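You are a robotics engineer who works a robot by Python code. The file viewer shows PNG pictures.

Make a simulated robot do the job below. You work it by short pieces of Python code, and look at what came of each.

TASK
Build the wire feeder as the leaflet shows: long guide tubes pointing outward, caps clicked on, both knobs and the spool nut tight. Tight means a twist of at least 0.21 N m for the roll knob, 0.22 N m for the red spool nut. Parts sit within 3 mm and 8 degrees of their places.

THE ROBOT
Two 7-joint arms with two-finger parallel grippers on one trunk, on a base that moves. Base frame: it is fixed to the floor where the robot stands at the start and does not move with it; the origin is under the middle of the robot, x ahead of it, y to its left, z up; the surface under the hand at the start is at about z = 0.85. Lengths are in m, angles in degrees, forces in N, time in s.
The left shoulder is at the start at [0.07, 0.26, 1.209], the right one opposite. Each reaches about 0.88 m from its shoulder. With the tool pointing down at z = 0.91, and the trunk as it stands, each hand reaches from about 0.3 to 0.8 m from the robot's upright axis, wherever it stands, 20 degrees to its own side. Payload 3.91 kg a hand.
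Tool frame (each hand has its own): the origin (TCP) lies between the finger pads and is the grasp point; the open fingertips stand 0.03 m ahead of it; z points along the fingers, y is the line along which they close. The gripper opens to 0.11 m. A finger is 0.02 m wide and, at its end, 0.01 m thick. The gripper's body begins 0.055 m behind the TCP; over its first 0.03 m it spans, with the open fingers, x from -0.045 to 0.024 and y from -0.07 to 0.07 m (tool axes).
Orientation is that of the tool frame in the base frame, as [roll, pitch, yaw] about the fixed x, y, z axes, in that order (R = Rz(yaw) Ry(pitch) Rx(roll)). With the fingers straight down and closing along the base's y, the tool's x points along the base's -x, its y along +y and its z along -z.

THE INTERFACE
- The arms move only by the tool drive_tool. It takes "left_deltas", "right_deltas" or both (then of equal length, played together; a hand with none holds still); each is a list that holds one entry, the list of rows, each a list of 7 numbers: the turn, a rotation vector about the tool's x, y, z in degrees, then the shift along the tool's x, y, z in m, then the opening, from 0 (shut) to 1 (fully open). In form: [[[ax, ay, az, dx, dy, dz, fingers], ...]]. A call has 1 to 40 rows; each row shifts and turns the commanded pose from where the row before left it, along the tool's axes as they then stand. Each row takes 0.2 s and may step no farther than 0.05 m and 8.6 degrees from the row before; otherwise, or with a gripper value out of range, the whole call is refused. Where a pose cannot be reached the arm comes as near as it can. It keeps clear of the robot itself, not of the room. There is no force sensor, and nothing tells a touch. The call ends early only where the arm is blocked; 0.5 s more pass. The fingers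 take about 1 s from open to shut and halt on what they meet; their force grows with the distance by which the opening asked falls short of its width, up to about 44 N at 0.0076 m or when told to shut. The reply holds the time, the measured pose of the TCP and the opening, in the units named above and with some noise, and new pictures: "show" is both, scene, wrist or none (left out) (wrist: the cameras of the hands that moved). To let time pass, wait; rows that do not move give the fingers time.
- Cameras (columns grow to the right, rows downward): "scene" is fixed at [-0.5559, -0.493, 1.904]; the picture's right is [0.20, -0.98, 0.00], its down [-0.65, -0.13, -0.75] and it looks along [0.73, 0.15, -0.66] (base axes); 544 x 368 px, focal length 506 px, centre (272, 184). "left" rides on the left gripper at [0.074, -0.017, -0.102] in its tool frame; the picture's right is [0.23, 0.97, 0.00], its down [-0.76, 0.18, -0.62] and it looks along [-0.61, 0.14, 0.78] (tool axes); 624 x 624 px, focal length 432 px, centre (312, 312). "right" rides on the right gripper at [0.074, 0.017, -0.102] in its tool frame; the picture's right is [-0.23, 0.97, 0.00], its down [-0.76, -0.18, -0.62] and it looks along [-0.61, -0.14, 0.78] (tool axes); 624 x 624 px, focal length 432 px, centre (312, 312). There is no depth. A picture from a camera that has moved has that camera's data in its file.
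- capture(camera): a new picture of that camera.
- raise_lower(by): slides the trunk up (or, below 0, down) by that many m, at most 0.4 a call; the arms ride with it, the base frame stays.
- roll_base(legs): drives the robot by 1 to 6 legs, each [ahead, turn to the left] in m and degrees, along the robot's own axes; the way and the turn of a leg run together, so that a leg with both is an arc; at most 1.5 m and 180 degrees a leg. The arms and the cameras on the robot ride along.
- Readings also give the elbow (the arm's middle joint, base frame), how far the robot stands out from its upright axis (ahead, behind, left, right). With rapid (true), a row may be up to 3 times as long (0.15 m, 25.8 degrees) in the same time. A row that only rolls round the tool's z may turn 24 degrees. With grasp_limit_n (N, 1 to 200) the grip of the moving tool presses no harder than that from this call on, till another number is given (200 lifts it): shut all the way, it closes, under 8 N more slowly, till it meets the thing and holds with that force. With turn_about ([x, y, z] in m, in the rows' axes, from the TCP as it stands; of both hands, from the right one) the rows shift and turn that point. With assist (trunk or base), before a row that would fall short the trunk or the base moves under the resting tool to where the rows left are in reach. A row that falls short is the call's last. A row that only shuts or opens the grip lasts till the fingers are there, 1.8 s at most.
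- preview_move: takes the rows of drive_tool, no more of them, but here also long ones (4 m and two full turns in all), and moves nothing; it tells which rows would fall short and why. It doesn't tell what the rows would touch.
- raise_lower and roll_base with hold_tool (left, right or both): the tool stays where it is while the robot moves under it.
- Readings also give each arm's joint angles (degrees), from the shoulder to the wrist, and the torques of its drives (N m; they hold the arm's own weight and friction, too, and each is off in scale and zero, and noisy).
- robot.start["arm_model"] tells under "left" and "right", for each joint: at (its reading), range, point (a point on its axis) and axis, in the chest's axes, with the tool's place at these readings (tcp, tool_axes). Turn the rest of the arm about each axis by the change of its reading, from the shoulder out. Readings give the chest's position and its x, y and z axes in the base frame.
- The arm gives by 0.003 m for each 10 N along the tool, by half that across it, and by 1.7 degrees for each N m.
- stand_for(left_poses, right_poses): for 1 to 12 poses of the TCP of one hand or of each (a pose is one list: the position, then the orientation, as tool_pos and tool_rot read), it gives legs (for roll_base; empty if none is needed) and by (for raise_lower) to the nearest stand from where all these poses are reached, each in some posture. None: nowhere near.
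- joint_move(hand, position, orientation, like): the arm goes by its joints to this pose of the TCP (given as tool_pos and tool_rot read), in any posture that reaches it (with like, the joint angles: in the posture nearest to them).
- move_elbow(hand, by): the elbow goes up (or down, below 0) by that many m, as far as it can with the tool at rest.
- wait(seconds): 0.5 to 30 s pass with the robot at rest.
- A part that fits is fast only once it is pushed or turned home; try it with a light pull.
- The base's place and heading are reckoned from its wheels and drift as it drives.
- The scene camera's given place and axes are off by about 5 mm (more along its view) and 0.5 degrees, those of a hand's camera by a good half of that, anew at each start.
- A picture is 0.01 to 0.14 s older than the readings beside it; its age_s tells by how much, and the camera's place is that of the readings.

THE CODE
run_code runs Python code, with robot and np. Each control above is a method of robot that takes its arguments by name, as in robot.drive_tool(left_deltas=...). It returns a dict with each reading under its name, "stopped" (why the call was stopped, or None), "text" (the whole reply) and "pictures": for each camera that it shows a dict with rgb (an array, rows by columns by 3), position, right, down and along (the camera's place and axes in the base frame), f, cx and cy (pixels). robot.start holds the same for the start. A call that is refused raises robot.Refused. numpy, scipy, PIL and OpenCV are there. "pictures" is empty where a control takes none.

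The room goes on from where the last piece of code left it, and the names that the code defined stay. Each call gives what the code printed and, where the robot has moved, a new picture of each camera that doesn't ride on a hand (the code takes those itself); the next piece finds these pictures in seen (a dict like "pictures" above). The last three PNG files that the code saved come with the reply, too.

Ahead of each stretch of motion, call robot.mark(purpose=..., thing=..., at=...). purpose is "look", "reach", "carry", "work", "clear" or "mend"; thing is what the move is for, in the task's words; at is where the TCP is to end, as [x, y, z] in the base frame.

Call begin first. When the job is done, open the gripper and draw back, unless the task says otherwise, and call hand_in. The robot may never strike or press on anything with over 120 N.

Request:
begin()

```text
The code runs in /workdir/runs/start0.
clock: 0.0
left_tool_pos: [0.3112, 0.0619, 1.2508]
left_tool_rot: [-179.9, 0.0, -179.9]
left_width: 0.1102
left_joint angles: [135.5, 12.4, -75.2, 120.3, -83.6, 50.0, -152.8]
left_joint torques: [16.49, 1.41, 4.28, -5.05, -0.12, 0.07, 0.01]
left_elbow: [0.3276, 0.3149, 1.4825]
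right_tool_pos: [0.4827, -0.336, 1.2293]
right_tool_rot: [-179.9, 0.0, -179.9]
right_width: 0.1099
right_joint angles: [-31.2, 146.7, 47.4, 99.0, -80.5, 44.9, 141.1]
right_joint torques: [15.39, 6.32, 4.02, -4.85, 0.0, 0.4, 0.14]
right_elbow: [0.2591, -0.4501, 1.4806]
trunk travel left (down, up): [-0.719, 0.221]
robot x, y, heading: [0.0034, -0.0019, -0.0]
stands out: [0.537, 0.284, 0.384, 0.532]
chest position: [0.0007, -0.0004, 1.2098]
chest axes: [[1.0, 0.0, -0.0001], [0.0, 1.0, 0.0001], [0.0001, -0.0001, 1.0]]
at 0 s; pictures: scene
```

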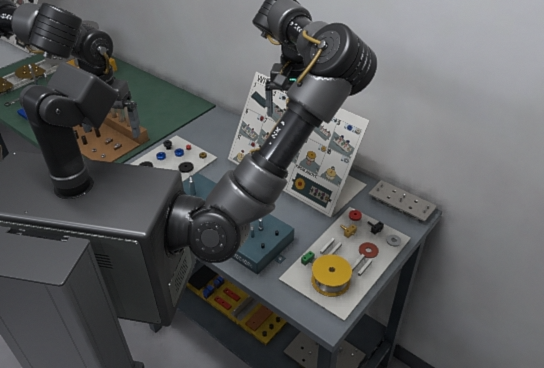

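```python
from PIL import Image
import cv2
print(robot.start.keys())
print(robot.start['arm_model'])
for c in ['scene','left','right']:
    r=robot.capture(camera=c)
    p=r['pictures'][c]
    print(c,{k:v for k,v in p.items() if k!='rgb'})
    im=Image.fromarray(p['rgb'])
    if c=='scene': im=im.resize((1632,1104),Image.LANCZOS)
    else: im=im.resize((1248,1248),Image.LANCZOS)
    im.save(c+'.png')
```

```text
dict_keys(['stopped', 'text', 'clock', 'left_tool_pos', 'left_tool_rot', 'left_width', 'left_joint angles', 'left_joint torques', 'left_elbow', 'right_tool_pos', 'right_tool_rot', 'right_width', 'right_joint angles', 'right_joint torques', 'right_elbow', 'trunk travel left (down, up)', 'robot x, y, heading', 'stands out', 'chest position', 'chest axes', 'pictures', 'arm_model'])
{'left': {'at': [135.51, 12.36, -75.21, 120.35, -83.65, 49.99, -152.77], 'range': [[-66.0, 170.0], [-23.0, 147.0], [-147.0, 147.0], [2.0, 144.0], [-84.0, 84.0], [-115.0, 115.0], [-172.0, 172.0]], 'point': [[0.0698, 0.1879, 0.0001], [0.0698, 0.2603, 0.0001], [0.1475, 0.2846, 0.0792], [0.3277, 0.312, 0.2739], [0.2577, 0.0887, 0.2814], [0.3106, 0.0615, 0.2316], [0.3106, 0.0615, 0.1766]], 'axis': [[0.0, -1.0, 0.0001], [-0.7135, 0.0001, 0.7007], [-0.6845, -0.2141, -0.6969], [0.7281, -0.2495, -0.6385], [-0.5719, 0.2924, -0.7665], [0.4561, 0.8899, -0.0008], [-0.0004, 0.0011, 1.0]], 'slides': [False, False, False, False, False, False, False], 'tcp': [0.3106, 0.0613, 0.0416], 'tool_axes': [[-1.0, -0.0016, -0.0004], [-0.0016, 1.0, -0.0011], [0.0004, -0.0011, -1.0]]}, 'right': {'at': [-31.16, 146.68, 47.37, 99.04, -80.49, 44.85, 141.07], 'range': [[-66.0, 170.0], [-23.0, 147.0], [-147.0, 147.0], [2.0, 144.0], [-84.0, 84.0], [-115.0, 115.0], [-172.0, 172.0]], 'point': [[0.0698, -0.1877, 0.0001], [0.0698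, -0.26, 0.0001], [0.1189, -0.3224, 0.0813], [0.2578, -0.4488, 0.2706], [0.4399, -0.3017, 0.2653], [0.4825, -0.3361, 0.2104], [0.4825, -0.3361, 0.1554]], 'axis': [[0.0, -1.0, 0.0001], [-0.8558, 0.0001, 0.5173], [0.4322, -0.5493, 0.7152], [-0.4371, 0.566, 0.6989], [0.5509, -0.4458, 0.7056], [0.6289, 0.7774, 0.0002], [0.0005, -0.0001, -1.0]], 'slides': [False, False, False, False, False, False, False], 'tcp': [0.4825, -0.3361, 0.0204], 'tool_axes': [[-1.0, 0.0007, -0.0005], [0.0007, 1.0, -0.0001], [0.0005, -0.0001, -1.0]]}}
scene {'position': array([-0.5559, -0.493 ,  1.904 ]), 'right': array([ 0.1973, -0.9803,  0.    ]), 'down': array([-0.65  , -0.1309, -0.7486]), 'along': array([ 0.7339,  0.1477, -0.6631]), 'f': 505.5, 'cx': 272.0, 'cy': 184.0, 'age_s': 0.069}
left {'position': array([0.2381, 0.0441, 1.353 ]), 'right': array([-0.2289,  0.9734, -0.0013]), 'down': array([0.7613, 0.18  , 0.6229]), 'along': array([ 0.6067,  0.1416, -0.7822]), 'f': 432.5, 'cx': 312.0, 'cy': 312.0, 'age_s': 0.043}
right {'position': array([ 0.4097, -0.3195,  1.3314]), 'right': array([2.272e-01, 9.739e-01, 1.000e-04]), 'down': array([ 0.7613, -0.1776,  0.6237]), 'along': array([ 0.6074, -0.1416, -0.7817]), 'f': 432.5, 'cx': 312.0, 'cy': 312.0, 'age_s': 0.038}
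at 0 s; pictures: scene.png, left.png, right.png
```

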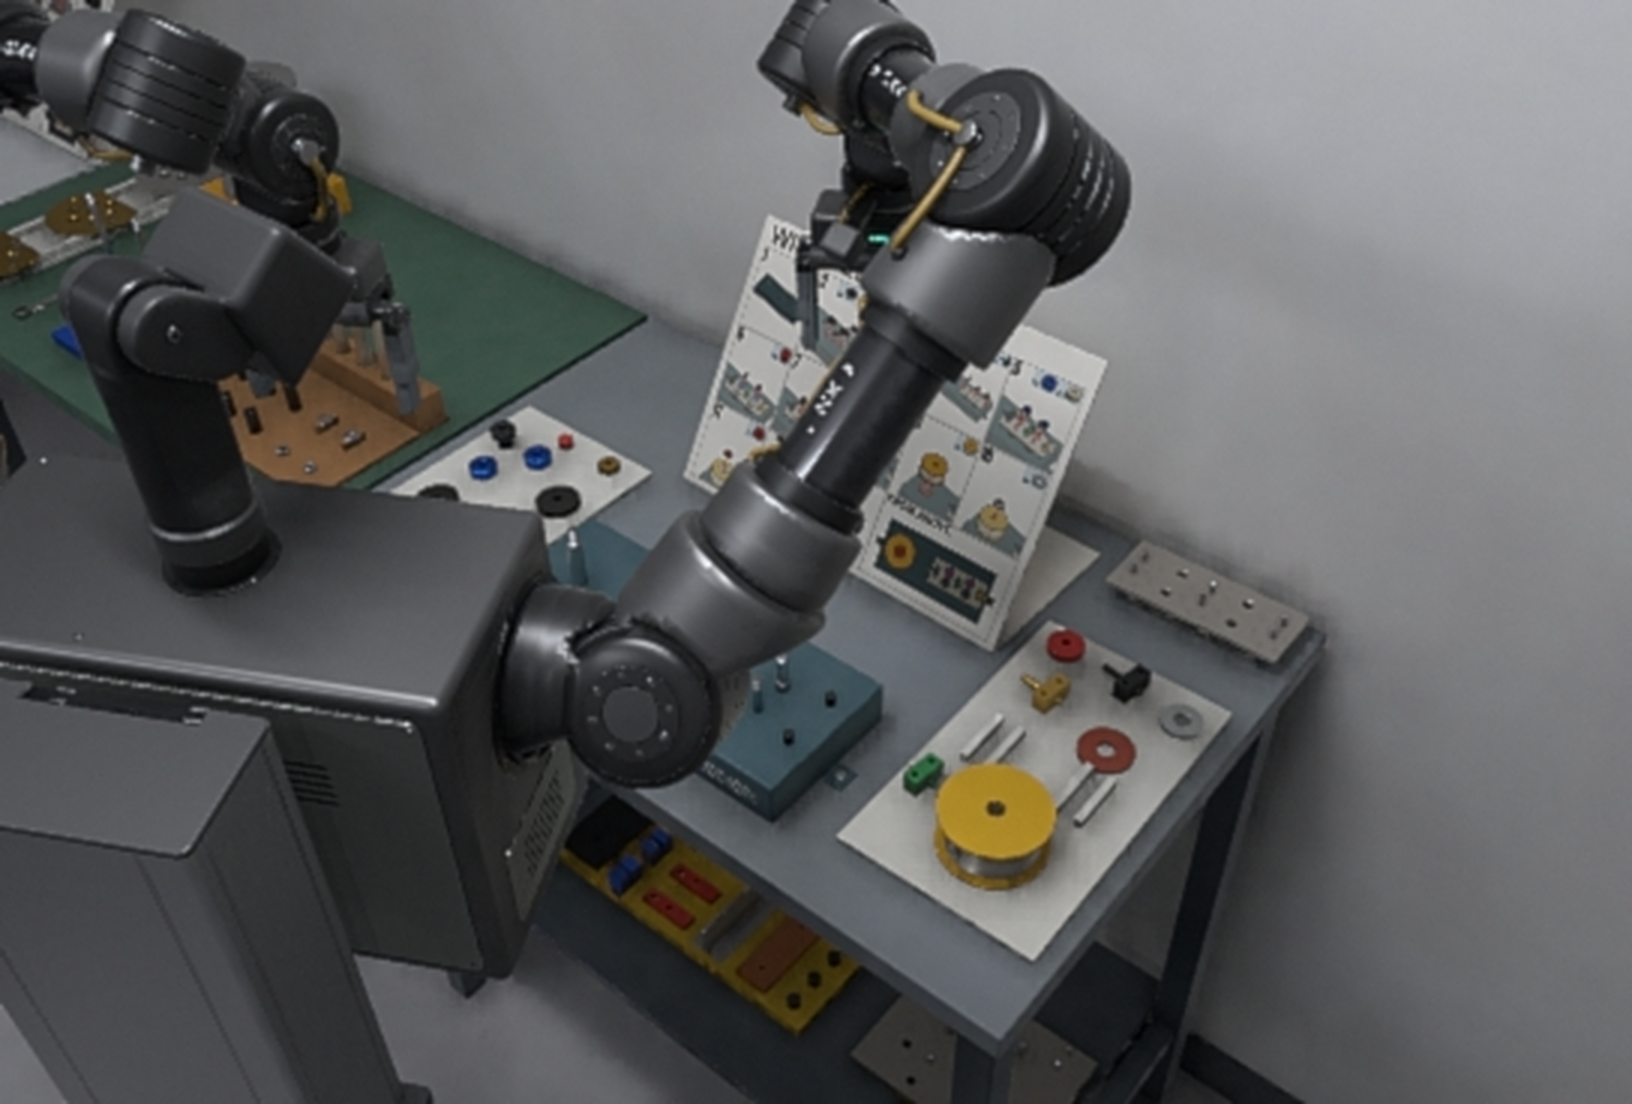

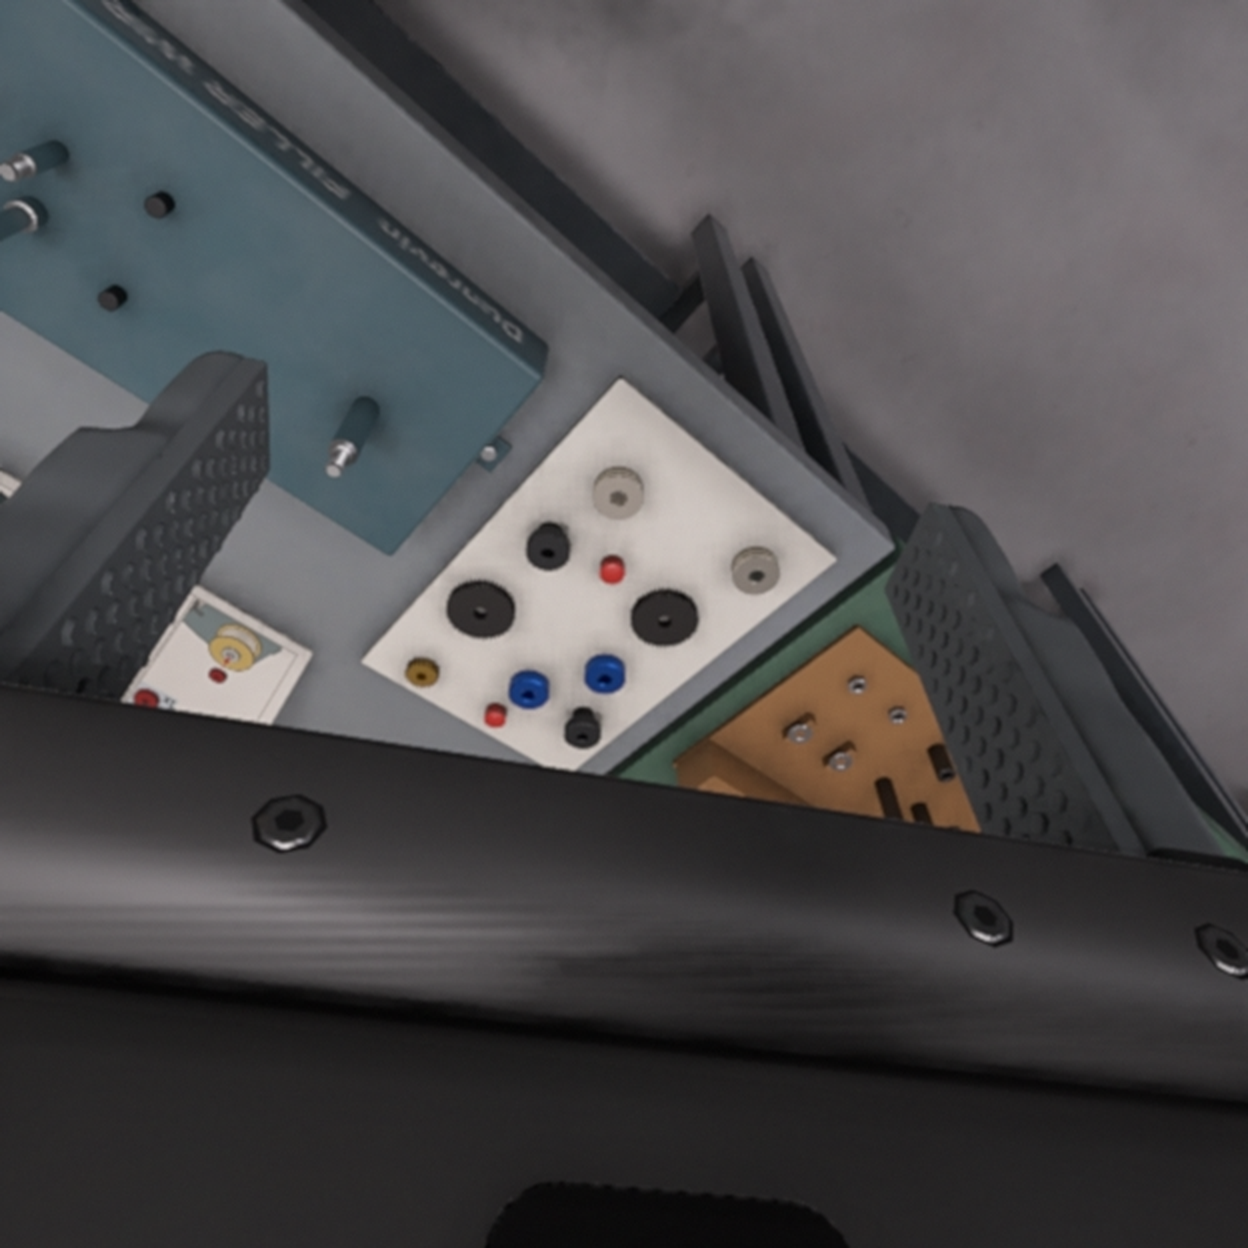

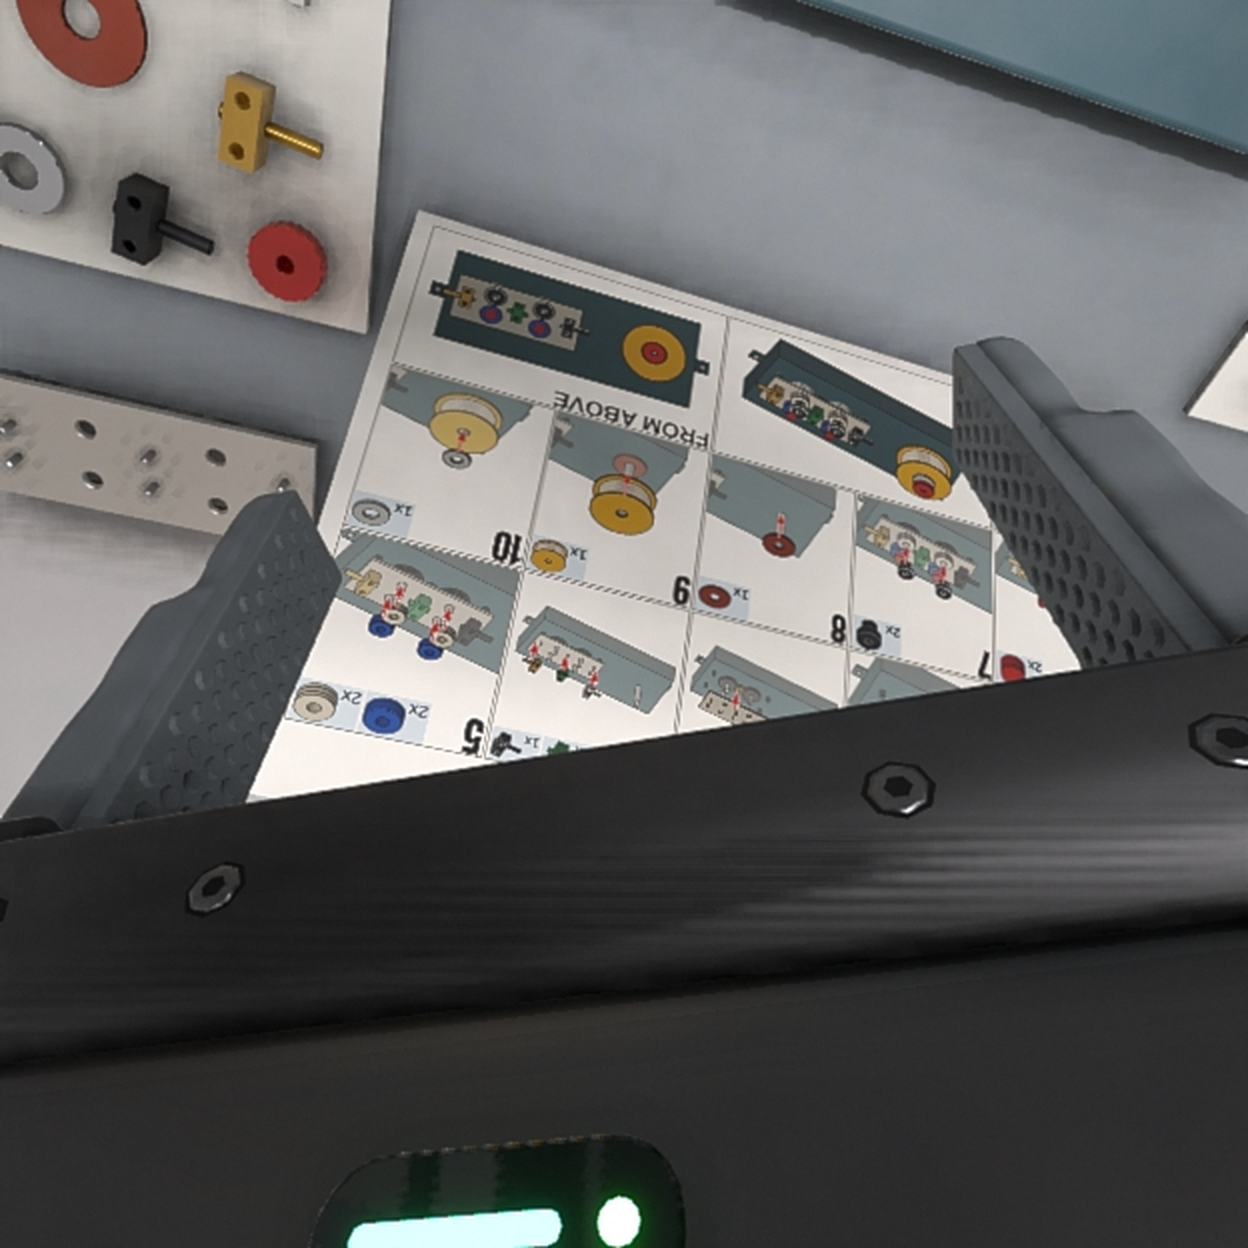

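```python
from scipy.spatial.transform import Rotation as Rot
def cap(c,n=1):
    ps=[robot.capture(camera=c)['pictures'][c] for i in range(n)]
    p=dict(ps[0])
    p['rgb']=np.mean([q['rgb'].astype(float) for q in ps],0).round().astype(np.uint8)
    for k in ['position','right','down','along']:
        p[k]=np.mean([q[k] for q in ps],0)
    return p
def crop(p,box,name,s=4,rot=False):
    im=Image.fromarray(p['rgb']).crop(box)
    im=im.resize((int(im.width*s),int(im.height*s)),Image.LANCZOS)
    if rot: im=im.rotate(180)
    im.save(name)
S0=cap('scene',6);L0=cap('left',6);R0=cap('right',6)
crop(R0,(120,90,560,410),'a.png',3.6,True)
crop(S0,(220,60,450,330),'b.png',5)
crop(L0,(160,170,440,400),'c.png',5,True)
```

```text
at 0 s; pictures: a.png, b.png, c.png
```

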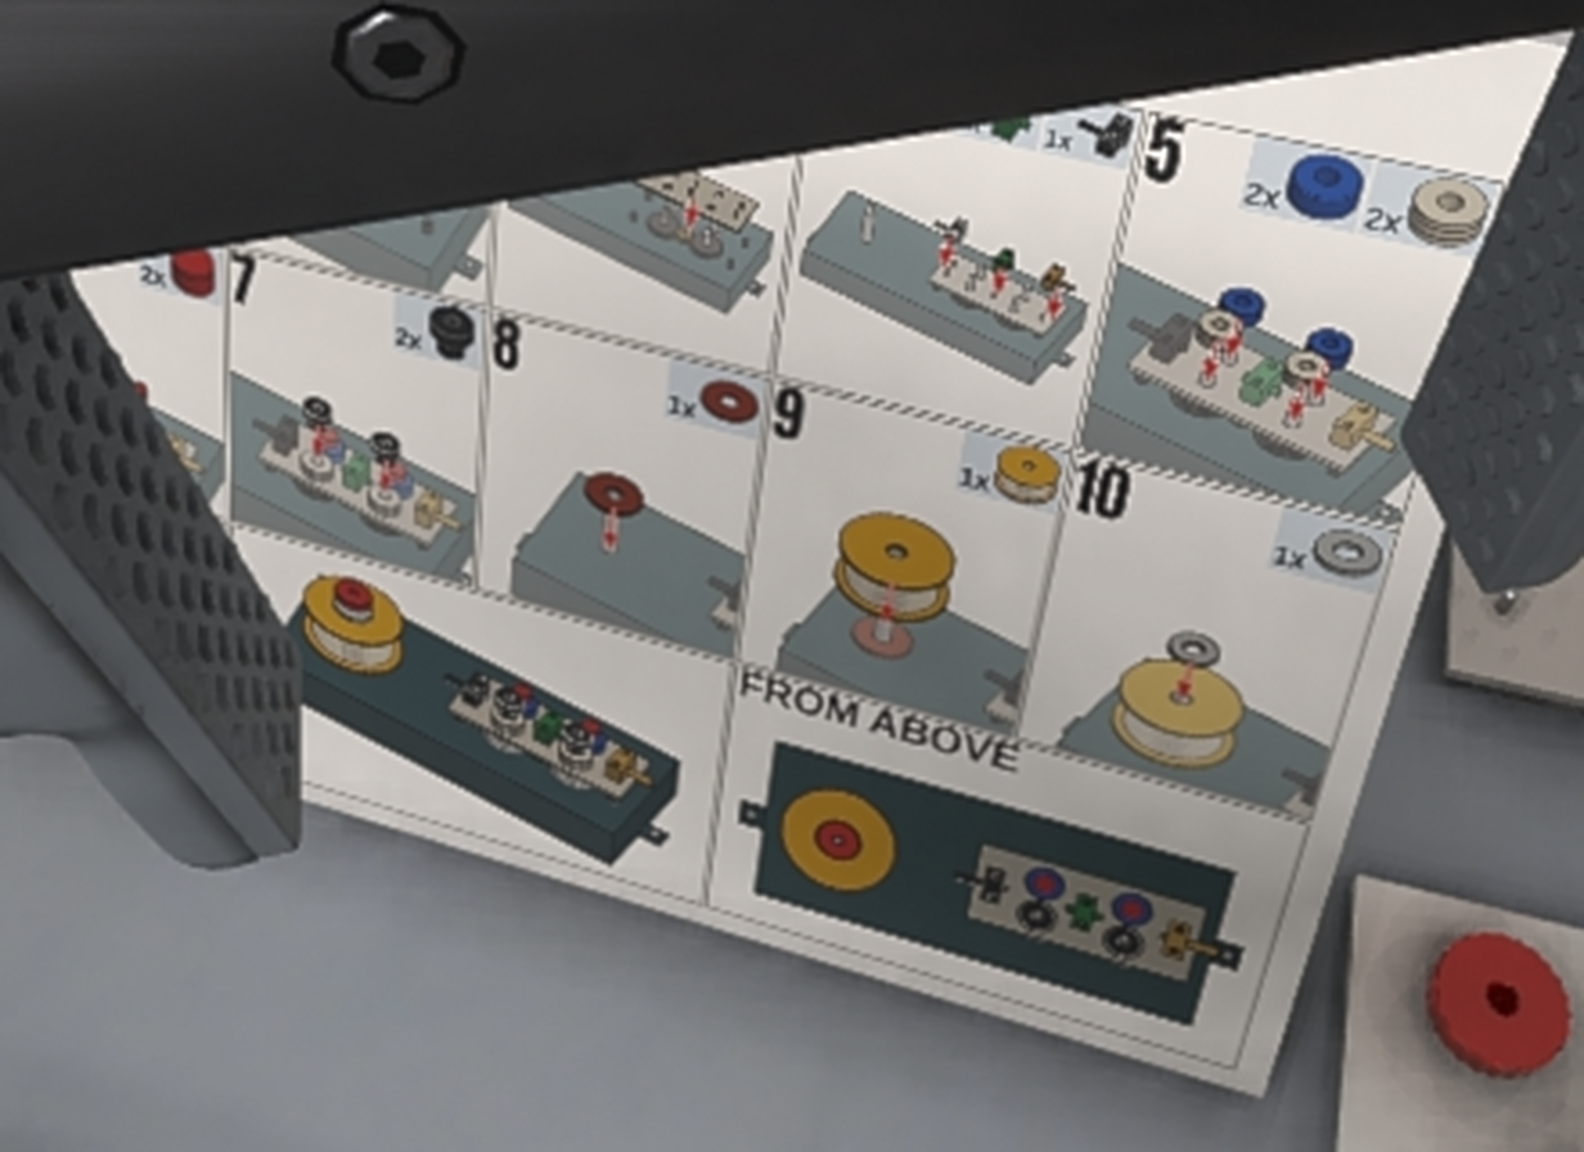

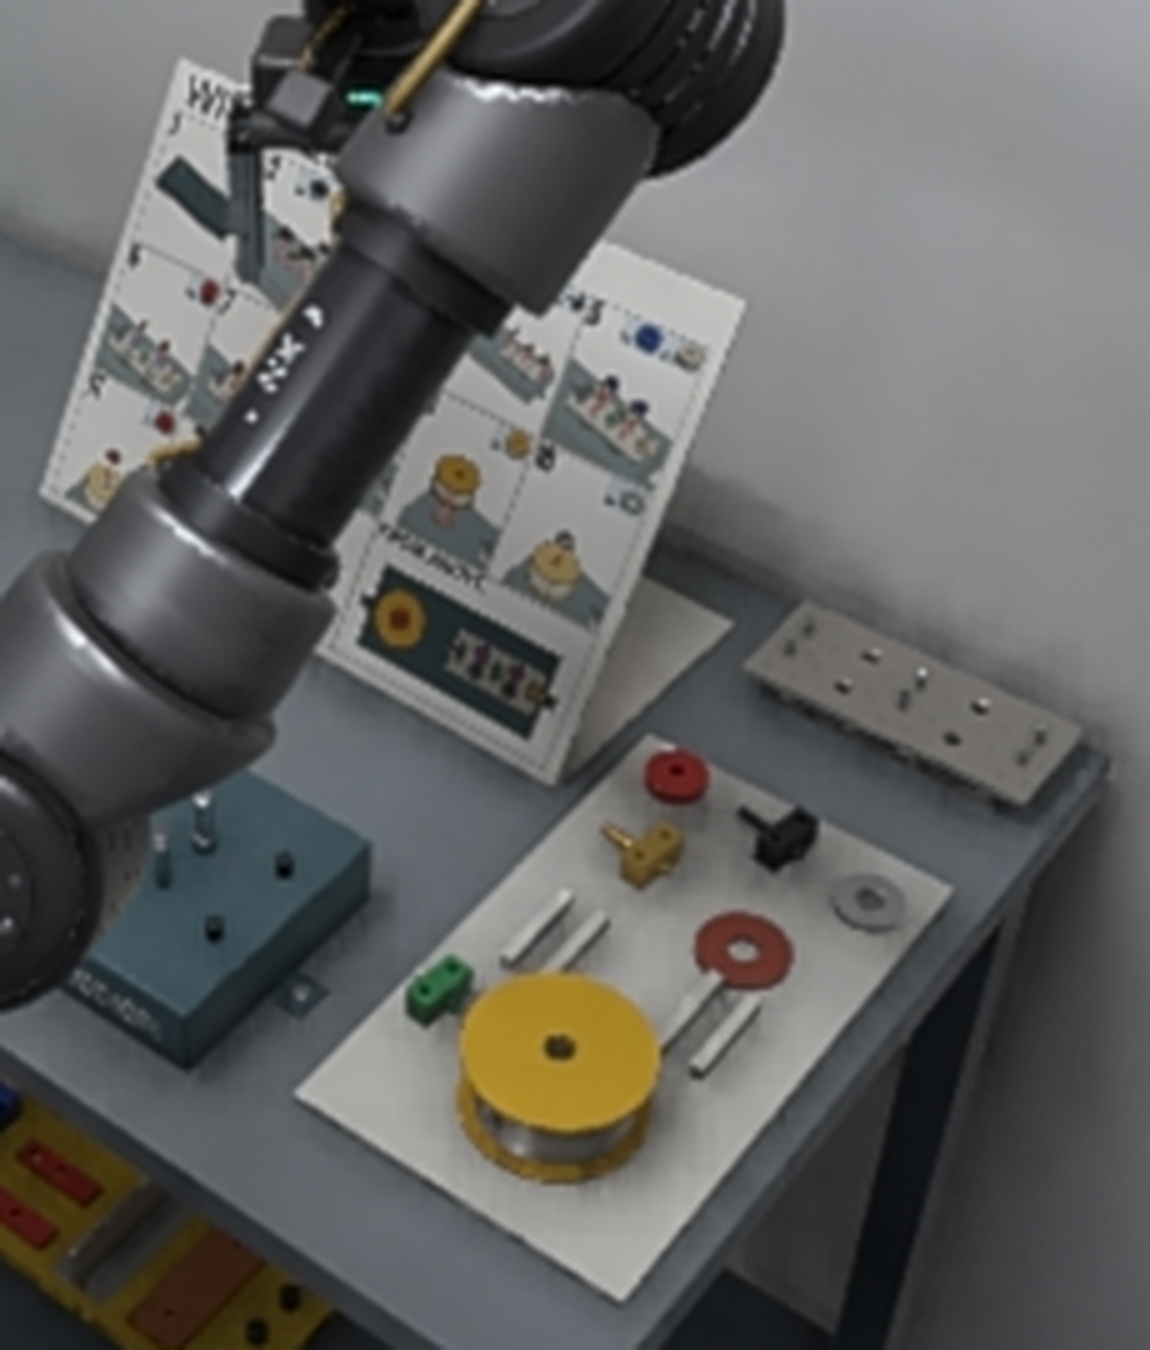

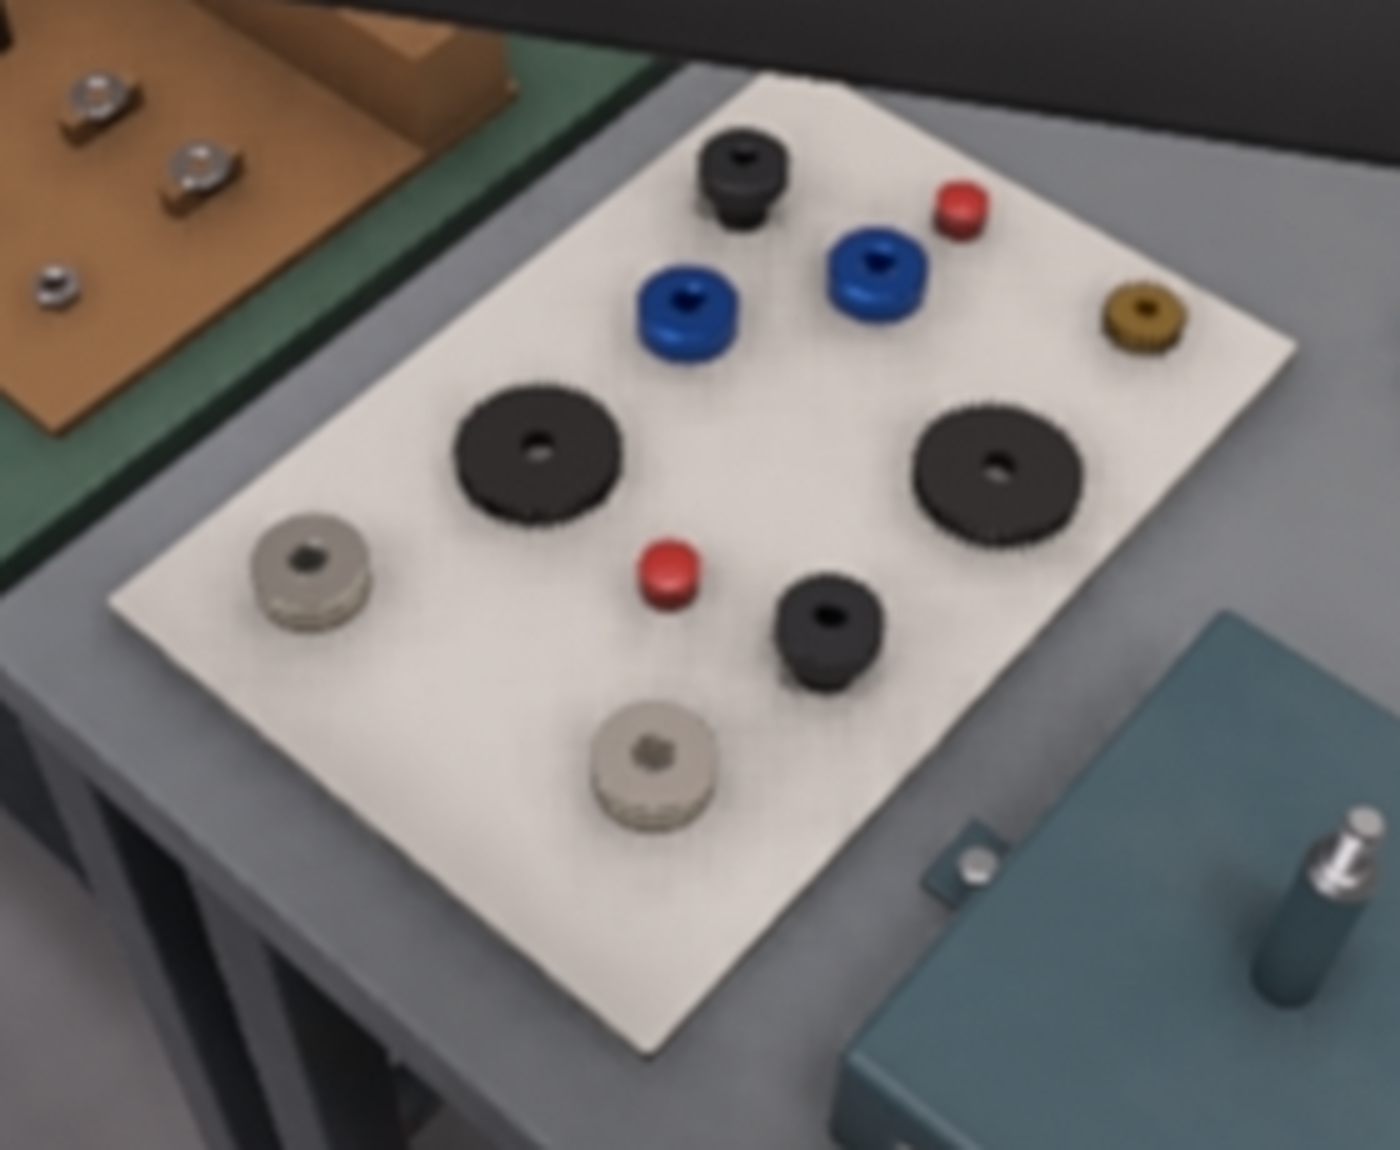

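```python
def ray(p,u,v):
    d=np.array(p['along'])+np.array(p['right'])*(u-p['cx'])/p['f']+np.array(p['down'])*(v-p['cy'])/p['f']
    return np.array(p['position']),d/np.linalg.norm(d)
def onz(p,u,v,z):
    o,d=ray(p,u,v); return o+d*(z-o[2])/d[2]
def proj(p,X):
    X=np.asarray(X,float); d=X-np.array(p['position'])
    a=d@np.array(p['along'])
    return np.stack([p['cx']+p['f']*(d@np.array(p['right']))/a,p['cy']+p['f']*(d@np.array(p['down']))/a],-1)
def tri(obs):
    A=np.zeros((3,3));b=np.zeros(3)
    for p,u,v in obs:
        o,d=ray(p,u,v);M=np.eye(3)-np.outer(d,d);A+=M;b+=M@o
    X=np.linalg.solve(A,b)
    return X,[np.round(proj(p,X)-[u,v],1) for p,u,v in obs]
np.set_printoptions(precision=4,suppress=True,linewidth=160)
print('left mat corner',tri([(S0,652/3,472/3),(L0,362/2,661/2)]))
print('right mat corner',tri([(S0,1051/3,621/3),(R0,366/2,333/2)]))
print('leaflet BR',tri([(S0,992/3,651/3),(R0,419/2,211/2)]))
print('leaflet BL',tri([(S0,684/3,477/3),(L0,195/2,586/2)]))
print('spindle top',tri([(S0,573/3,534/3),(L0,334/2,470/2)]))
print('red nut',tri([(S0,1065/3,642/3),(R0,286/2,264/2)]))
for n,(u,v) in dict(matA=(838,834),matB=(1032,958),matC=(1231,714),tab1=(1000,1040),tab2=(1326,637),plate1=(1107,579),plate2=(1273,660),plate3=(1310,619),plate4=(1143,541),basebot=(773,820),basebot2=(882,716)).items():
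    print(n,onz(S0,u/3,v/3,0.85))
for n,(u,v) in dict(matA=(621,378),matB=(836,560),matC=(362,661),tabc=(895,546)).items():
    print(n,onz(L0,u/2,v/2,0.85))
for n,(u,v) in dict(c1=(541,378),c2=(392,555),sp=(364,412),p1=(159,205),p2=(112,297),sh=(33,213),sh2=(55,153)).items():
    print(n,onz(L0,u/2,v/2,0.89))
print(robot.start['text'])
```

```text
left mat corner (array([ 0.7087, -0.0524,  0.8497]), [array([ 0.2, -0.3]), array([ 0.4, -0.7])])
right mat corner (array([ 0.5493, -0.5043,  0.8518]), [array([-1.5,  0.8]), array([-3.,  3.])])
leaflet BR (array([ 0.4957, -0.4514,  0.8531]), [array([-1.5,  0.5]), array([-3.5,  2.8])])
leaflet BL (array([ 0.5793, -0.1292,  0.9532]), [array([-0.2,  0.4]), array([-0.6,  1.1])])
spindle top (array([ 0.4777, -0.05  ,  0.9562]), [array([ 0.8, -1.1]), array([ 2.4, -2.9])])
red nut (array([ 0.5002, -0.5203,  0.874 ]), [array([-1.2,  0.7]), array([-2.7,  2.8])])
matA [ 0.2532 -0.3496  0.85  ]
matB [ 0.1618 -0.5259  0.85  ]
matC [ 0.4632 -0.6838  0.85  ]
tab1 [ 0.0838 -0.5086  0.85  ]
tab2 [ 0.5859 -0.776   0.85  ]
plate1 [ 0.6286 -0.5596  0.85  ]
plate2 [ 0.5432 -0.724   0.85  ]
plate3 [ 0.609  -0.7616  0.85  ]
plate4 [ 0.696  -0.5935  0.85  ]
basebot [ 0.257  -0.2911  0.85  ]
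basebot2 [ 0.3963 -0.3643  0.85  ]
matA [0.4431 0.0897 0.85  ]
matB [0.5381 0.2668 0.85  ]
matC [ 0.7101 -0.0528  0.85  ]
tabc [0.5178 0.3022 0.85  ]
c1 [0.437  0.0427 0.89  ]
c2 [ 0.5763 -0.0304  0.89  ]
sp [ 0.4803 -0.0526  0.89  ]
p1 [ 0.3924 -0.1563  0.89  ]
p2 [ 0.445  -0.1847  0.89  ]
sh [ 0.4106 -0.2176  0.89  ]
sh2 [ 0.3797 -0.2025  0.89  ]
clock: 0.0
left_tool_pos: [0.3112, 0.0619, 1.2508]
left_tool_rot: [-179.9, 0.0, -179.9]
left_width: 0.1102
left_joint angles: [135.5, 12.4, -75.2, 120.3, -83.6, 50.0, -152.8]
left_joint torques: [16.49, 1.41, 4.28, -5.05, -0.12, 0.07, 0.01]
left_elbow: [0.3276, 0.3149, 1.4825]
right_tool_pos: [0.4827, -0.336, 1.2293]
right_tool_rot: [-179.9, 0.0, -179.9]
right_width: 0.1099
right_joint angles: [-31.2, 146.7, 47.4, 99.0, -80.5, 44.9, 141.1]
right_joint torques: [15.39, 6.32, 4.02, -4.85, 0.0, 0.4, 0.14]
right_elbow: [0.2591, -0.4501, 1.4806]
trunk travel left (down, up): [-0.719, 0.221]
robot x, y, heading: [0.0034, -0.0019, -0.0]
stands out: [0.537, 0.284, 0.384, 0.532]
chest position: [0.0007, -0.0004, 1.2098]
chest axes: [[1.0, 0.0, -0.0001], [0.0, 1.0, 0.0001], [0.0001, -0.0001, 1.0]]
at 0 s; pictures: none, as the robot has not moved
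```

```python
th=np.radians(-28)
U=np.array([np.cos(th),np.sin(th),0]);V=np.array([-np.sin(th),np.cos(th),0])
def uv(X): return np.array([X@U,X@V,X[2]])
def W(u,v,z): return U*u+V*v+np.array([0,0,z])
Lp=dict(rollA=(618,489,.863),rollB=(755,566,.863),knobA=(548,549,.875),knobB=(582,733,.875),capA=(612,572,.863),capB=(496,717,.863),gearA=(481,610,.858),gearB=(664,618,.858),blueA=(529,691,.863),blueB=(605,676,.863),pin=(422,673,.858))
for n,(u,v,z) in Lp.items():
    X=onz(L0,u/2,v/2,z);print(n,X,uv(X))
for n,(u,v,z) in dict(plate=(1208,600,.87),spool=(996,808,.9),green=(923,770,.865),brass=(1050,690,.865),black=(1130,680,.865),redw=(1106,749,.855),greyw=(1180,719,.855),nut=(1065,642,.865),p3=(830,698,.9),p4=(789,737,.9),sh3=(783,685,.89),sh4=(757,708,.89)).items():
    X=onz(S0,u/3,v/3,z);print(n,X,uv(X))
def pose(X,yaw): return list(map(float,X))+[180.,0.,180.+yaw]
print('plate',robot.stand_for(right_poses=[pose([0.597,-0.657,0.89],62)]))
print('plate',robot.stand_for(right_poses=[pose([0.597,-0.657,0.89],-118)]))
print('left',robot.stand_for(left_poses=[pose(onz(L0,u/2,v/2,z)+[0,0,.025],-28) for n,(u,v,z) in Lp.items()]+[pose([0.34,-0.28,0.95],-28)]))
```

```text
rollA [0.5108 0.1036 0.863 ] [0.4024 0.3313 0.863 ]
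rollB [0.5478 0.2088 0.863 ] [0.3857 0.4415 0.863 ]
knobA [0.5587 0.0672 0.875 ] [0.4617 0.3217 0.875 ]
knobB [0.723  0.1236 0.875 ] [0.5803 0.4485 0.875 ]
capA [0.5753 0.1142 0.863 ] [0.4544 0.3709 0.863 ]
capB [0.7332 0.0557 0.863 ] [0.6212 0.3934 0.863 ]
gearA [0.6332 0.0302 0.858 ] [0.5449 0.3239 0.858 ]
gearB [0.6099 0.1608 0.858 ] [0.4631 0.4283 0.858 ]
blueA [0.6994 0.0766 0.863 ] [0.5816 0.396  0.863 ]
blueB [0.6707 0.1303 0.863 ] [0.531  0.4299 0.863 ]
pin [ 0.7044 -0.006   0.858 ] [0.6247 0.3254 0.858 ]
plate [ 0.5948 -0.6584  0.87  ] [ 0.8343 -0.3021  0.87  ]
spool [ 0.2677 -0.4812  0.9   ] [ 0.4623 -0.2992  0.9   ]
green [ 0.3263 -0.4125  0.865 ] [ 0.4817 -0.211   0.865 ]
brass [ 0.4461 -0.515   0.865 ] [ 0.6357 -0.2453  0.865 ]
black [ 0.4739 -0.5879  0.865 ] [ 0.6945 -0.2966  0.865 ]
redw [ 0.3922 -0.5713  0.855 ] [ 0.6145 -0.3203  0.855 ]
greyw [ 0.4426 -0.6365  0.855 ] [ 0.6897 -0.3542  0.855 ]
nut [ 0.5128 -0.5239  0.865 ] [ 0.6987 -0.2218  0.865 ]
p3 [ 0.3634 -0.3209  0.9   ] [ 0.4715 -0.1127  0.9   ]
p4 [ 0.3106 -0.2945  0.9   ] [ 0.4125 -0.1142  0.9   ]
sh3 [ 0.38   -0.2738  0.89  ] [ 0.464  -0.0633  0.89  ]
sh4 [ 0.3475 -0.2568  0.89  ] [ 0.4274 -0.0636  0.89  ]
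plate {'stopped': None, 'text': 'legs: [[0.0, -45.0], [0.1061, 0.0], [0.0, 45.0]]\nby: -0.1', 'legs': [[0.0, -45.0], [0.1061, 0.0], [0.0, 45.0]], 'by': -0.1, 'pictures': {}}
plate {'stopped': None, 'text': 'legs: [[0.0, -45.0], [0.1061, 0.0], [0.0, 45.0]]\nby: -0.1', 'legs': [[0.0, -45.0], [0.1061, 0.0], [0.0, 45.0]], 'by': -0.1, 'pictures': {}}
left {'stopped': None, 'text': 'legs: [[0.0, -45.0], [0.1061, 0.0], [0.0, 30.0]]\nby: 0.0', 'legs': [[0.0, -45.0], [0.1061, 0.0], [0.0, 30.0]], 'by': 0.0, 'pictures': {}}
at 0 s; pictures: scene
```

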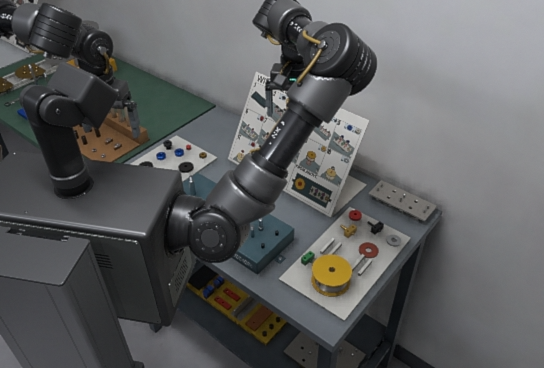

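```python
from scipy.optimize import least_squares
AM=robot.start['arm_model']
def fk(h,q,allp=False):
    m=AM[h];R=np.eye(3);t=np.zeros(3);pts=[]
    for i in range(7):
        a=np.array(m['axis'][i]);a=a/np.linalg.norm(a);p=np.array(m['point'][i])
        pts.append(R@p+t)
        Ri=Rot.from_rotvec(a*np.radians(q[i]-m['at'][i])).as_matrix()
        t=R@(p-Ri@p)+t;R=R@Ri
    P=R@np.array(m['tcp'])+t;Q=R@np.array(m['tool_axes']).T
    return (P,Q,np.array(pts)) if allp else (P,Q)
def Rz(a): return Rot.from_euler('z',a,degrees=True).as_matrix()
RD=np.diag([-1.,1,-1])
def Rdown(yaw,pitch=0,roll=0):
    # yaw: heading of the camera's look; pitch>0: fingers lean forward (away from camera side)
    return Rz(yaw)@Rot.from_euler('y',-pitch,degrees=True).as_matrix()@Rot.from_euler('x',roll,degrees=True).as_matrix()@RD
def ik(h,P,Q,q0,chest=(0,0,1.21,0),w=0.0005):
    C=Rz(chest[3]);Pc=C.T@(np.array(P)-np.array(chest[:3]));Qc=C.T@Q
    rg=np.array(AM[h]['range'])
    def f(q):
        p,r=fk(h,q)
        return np.r_[(p-Pc),0.2*Rot.from_matrix(r@Qc.T).as_rotvec(),w*np.radians(q-q0)]
    s=least_squares(f,np.clip(q0,rg[:,0]+1.1,rg[:,1]-1.1),bounds=(rg[:,0]+1,rg[:,1]-1))
    return s.x,np.linalg.norm(s.fun[:6])
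qL=np.array(AM['left']['at']);qR=np.array(AM['right']['at'])
for ch in [(0,0,1.21,0),(0,0,1.11,0),(0.05,-0.05,1.21,0),(0.05,-0.05,1.15,0),(0.075,-0.075,1.15,0),(0.075,-0.075,1.15,-10)]:
    print(ch)
    for yaw in [-28,62,-118]:
        q,e=ik('right',[0.597,-0.657,0.89],Rdown(yaw),qR,ch);print('  plate',yaw,q.round(0),round(e,4))
    for n,X in dict(capB=[.733,.056,.885],pin=[.704,-.006,.885],sh=[.3475,-.2568,.93],sh2=[.38,-.274,.97]).items():
        q,e=ik('left',X,Rdown(-28),qL,ch);print('  ',n,q.round(0),round(e,4))
```

```text
(0, 0, 1.21, 0)
  plate -28 [-65. 140.  -4.  66. -11.  35. 161.] 0.0498
  plate 62 [-65. 140.  -4.  66. -11.  35.  71.] 0.0498
  plate -118 [-65. 122.  40.  52. -67.  32. 171.] 0.1717
   capB [ 106.   -9. -146.   69.  -30.   18. -171.] 0.1624
   pin [ 107.  -14. -146.   68.  -28.   22. -171.] 0.1407
   sh [ 102.  -22. -105.   94.  -54.    4. -171.] 0.0864
   sh2 [ 110.  -22. -108.   90.  -46.   12. -171.] 0.0929
(0, 0, 1.11, 0)
  plate -28 [-65. 145. -12.  51.  -5.  58. 167.] 0.0089
  plate 62 [-65. 145. -12.  51.  -5.  58.  77.] 0.0089
  plate -118 [-65. 132.  42.  36. -82.  37. 171.] 0.1155
   capB [ 116.   -7. -146.   70.  -25.   30. -171.] 0.1527
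   pin [ 116.  -13. -146.   68.  -23.   33. -171.] 0.1288
   sh [ 118.  -22. -102.   92.  -51.   19. -171.] 0.0722
   sh2 [ 125.  -22. -105.   87.  -43.   27. -171.] 0.0795
(0.05, -0.05, 1.21, 0)
  plate -28 [-65. 142.  -4.  72. -13.  36. 163.] 0.0088
  plate 62 [-65. 142.  -4.  72. -13.  36.  73.] 0.0088
  plate -118 [-65. 123.  39.  54. -74.  38. 171.] 0.1622
   capB [ 110.   -7. -146.   84.  -36.    9. -171.] 0.1511
   pin [ 111.  -12. -146.   82.  -32.   14. -171.] 0.1265
   sh [  95.  -22.  -98.  100.  -69.   -0. -171.] 0.0556
   sh2 [ 107.  -22. -101.   97.  -59.    9. -171.] 0.0602
(0.05, -0.05, 1.15, 0)
  plate -28 [-65. 132.  27.  64. -55.  33. 135.] 0.0
  plate 62 [-61. 137.  11.  68. -39.  39.  56.] 0.0
  plate -118 [-65. 130.  37.  44. -83.  44. 171.] 0.1274
   capB [ 117.   -6. -146.   85.  -33.   16. -171.] 0.1463
   pin [ 118.  -11. -146.   83.  -29.   21. -171.] 0.1204
   sh [ 106.  -22.  -95.  100.  -65.   10. -171.] 0.049
   sh2 [ 117.  -22.  -99.   96.  -56.   19. -171.] 0.0521
(0.075, -0.075, 1.15, 0)
  plate -28 [-62. 127.  32.  75. -60.  25. 138.] 0.0
  plate 62 [-56. 133.  15.  79. -45.  31.  57.] 0.0
  plate -118 [-65. 131.  34.  46. -83.  48. 171.] 0.1288
   capB [ 119.   -4. -146.   92.  -36.   11. -171.] 0.1423
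   pin [ 120.  -10. -146.   90.  -31.   17. -171.] 0.1154
   sh [ 104.  -22.  -92.  104.  -72.    9. -170.] 0.0395
   sh2 [ 115.  -22.  -95.   99.  -63.   18. -171.] 0.0386
(0.075, -0.075, 1.15, -10)
  plate -28 [-65. 146.  24.  70. -44.  34. 147.] 0.0072
  plate 62 [-65. 146.  24.  70. -44.  34.  57.] 0.0072
  plate -118 [-65. 145.  35.  47. -83.  51. 171.] 0.1577
   capB [ 119.    7. -146.  103.  -44.    3. -171.] 0.1342
   pin [ 120.    1. -146.  101.  -39.   10. -171.] 0.1079
   sh [ 104.  -22.  -92.  104.  -79.   10. -161.] 0.005
   sh2 [ 112.  -22.  -93.   96.  -76.   19. -168.] 0.0008
at 0 s; pictures: none, as the robot has not moved
```

```python
r=robot.capture(camera='left');print(r.keys());print(r['text'])
A=[]
for i in range(12):
    r=robot.capture(camera='left');p=r['pictures']['left']
    A.append(np.r_[p['position'],p['along'],p['right']])
A=np.array(A);print(A.mean(0),A.std(0)*1000)
print(r['pictures']['left']['position'].tolist())
crop(L0,(0,150,200,400),'a.png',5)
crop(L0,(420,220,624,450),'b.png',5)
crop(R0,(0,0,220,290),'c.png',5,True)
```

```text
dict_keys(['stopped', 'text', 'taken', 'pictures'])
taken
[ 0.2381  0.0441  1.353   0.6067  0.1416 -0.7822 -0.2289  0.9734 -0.0013] [0. 0. 0. 0. 0. 0. 0. 0. 0.]
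[0.2381, 0.0441, 1.353]
at 0 s; pictures: a.png, b.png, c.png
```

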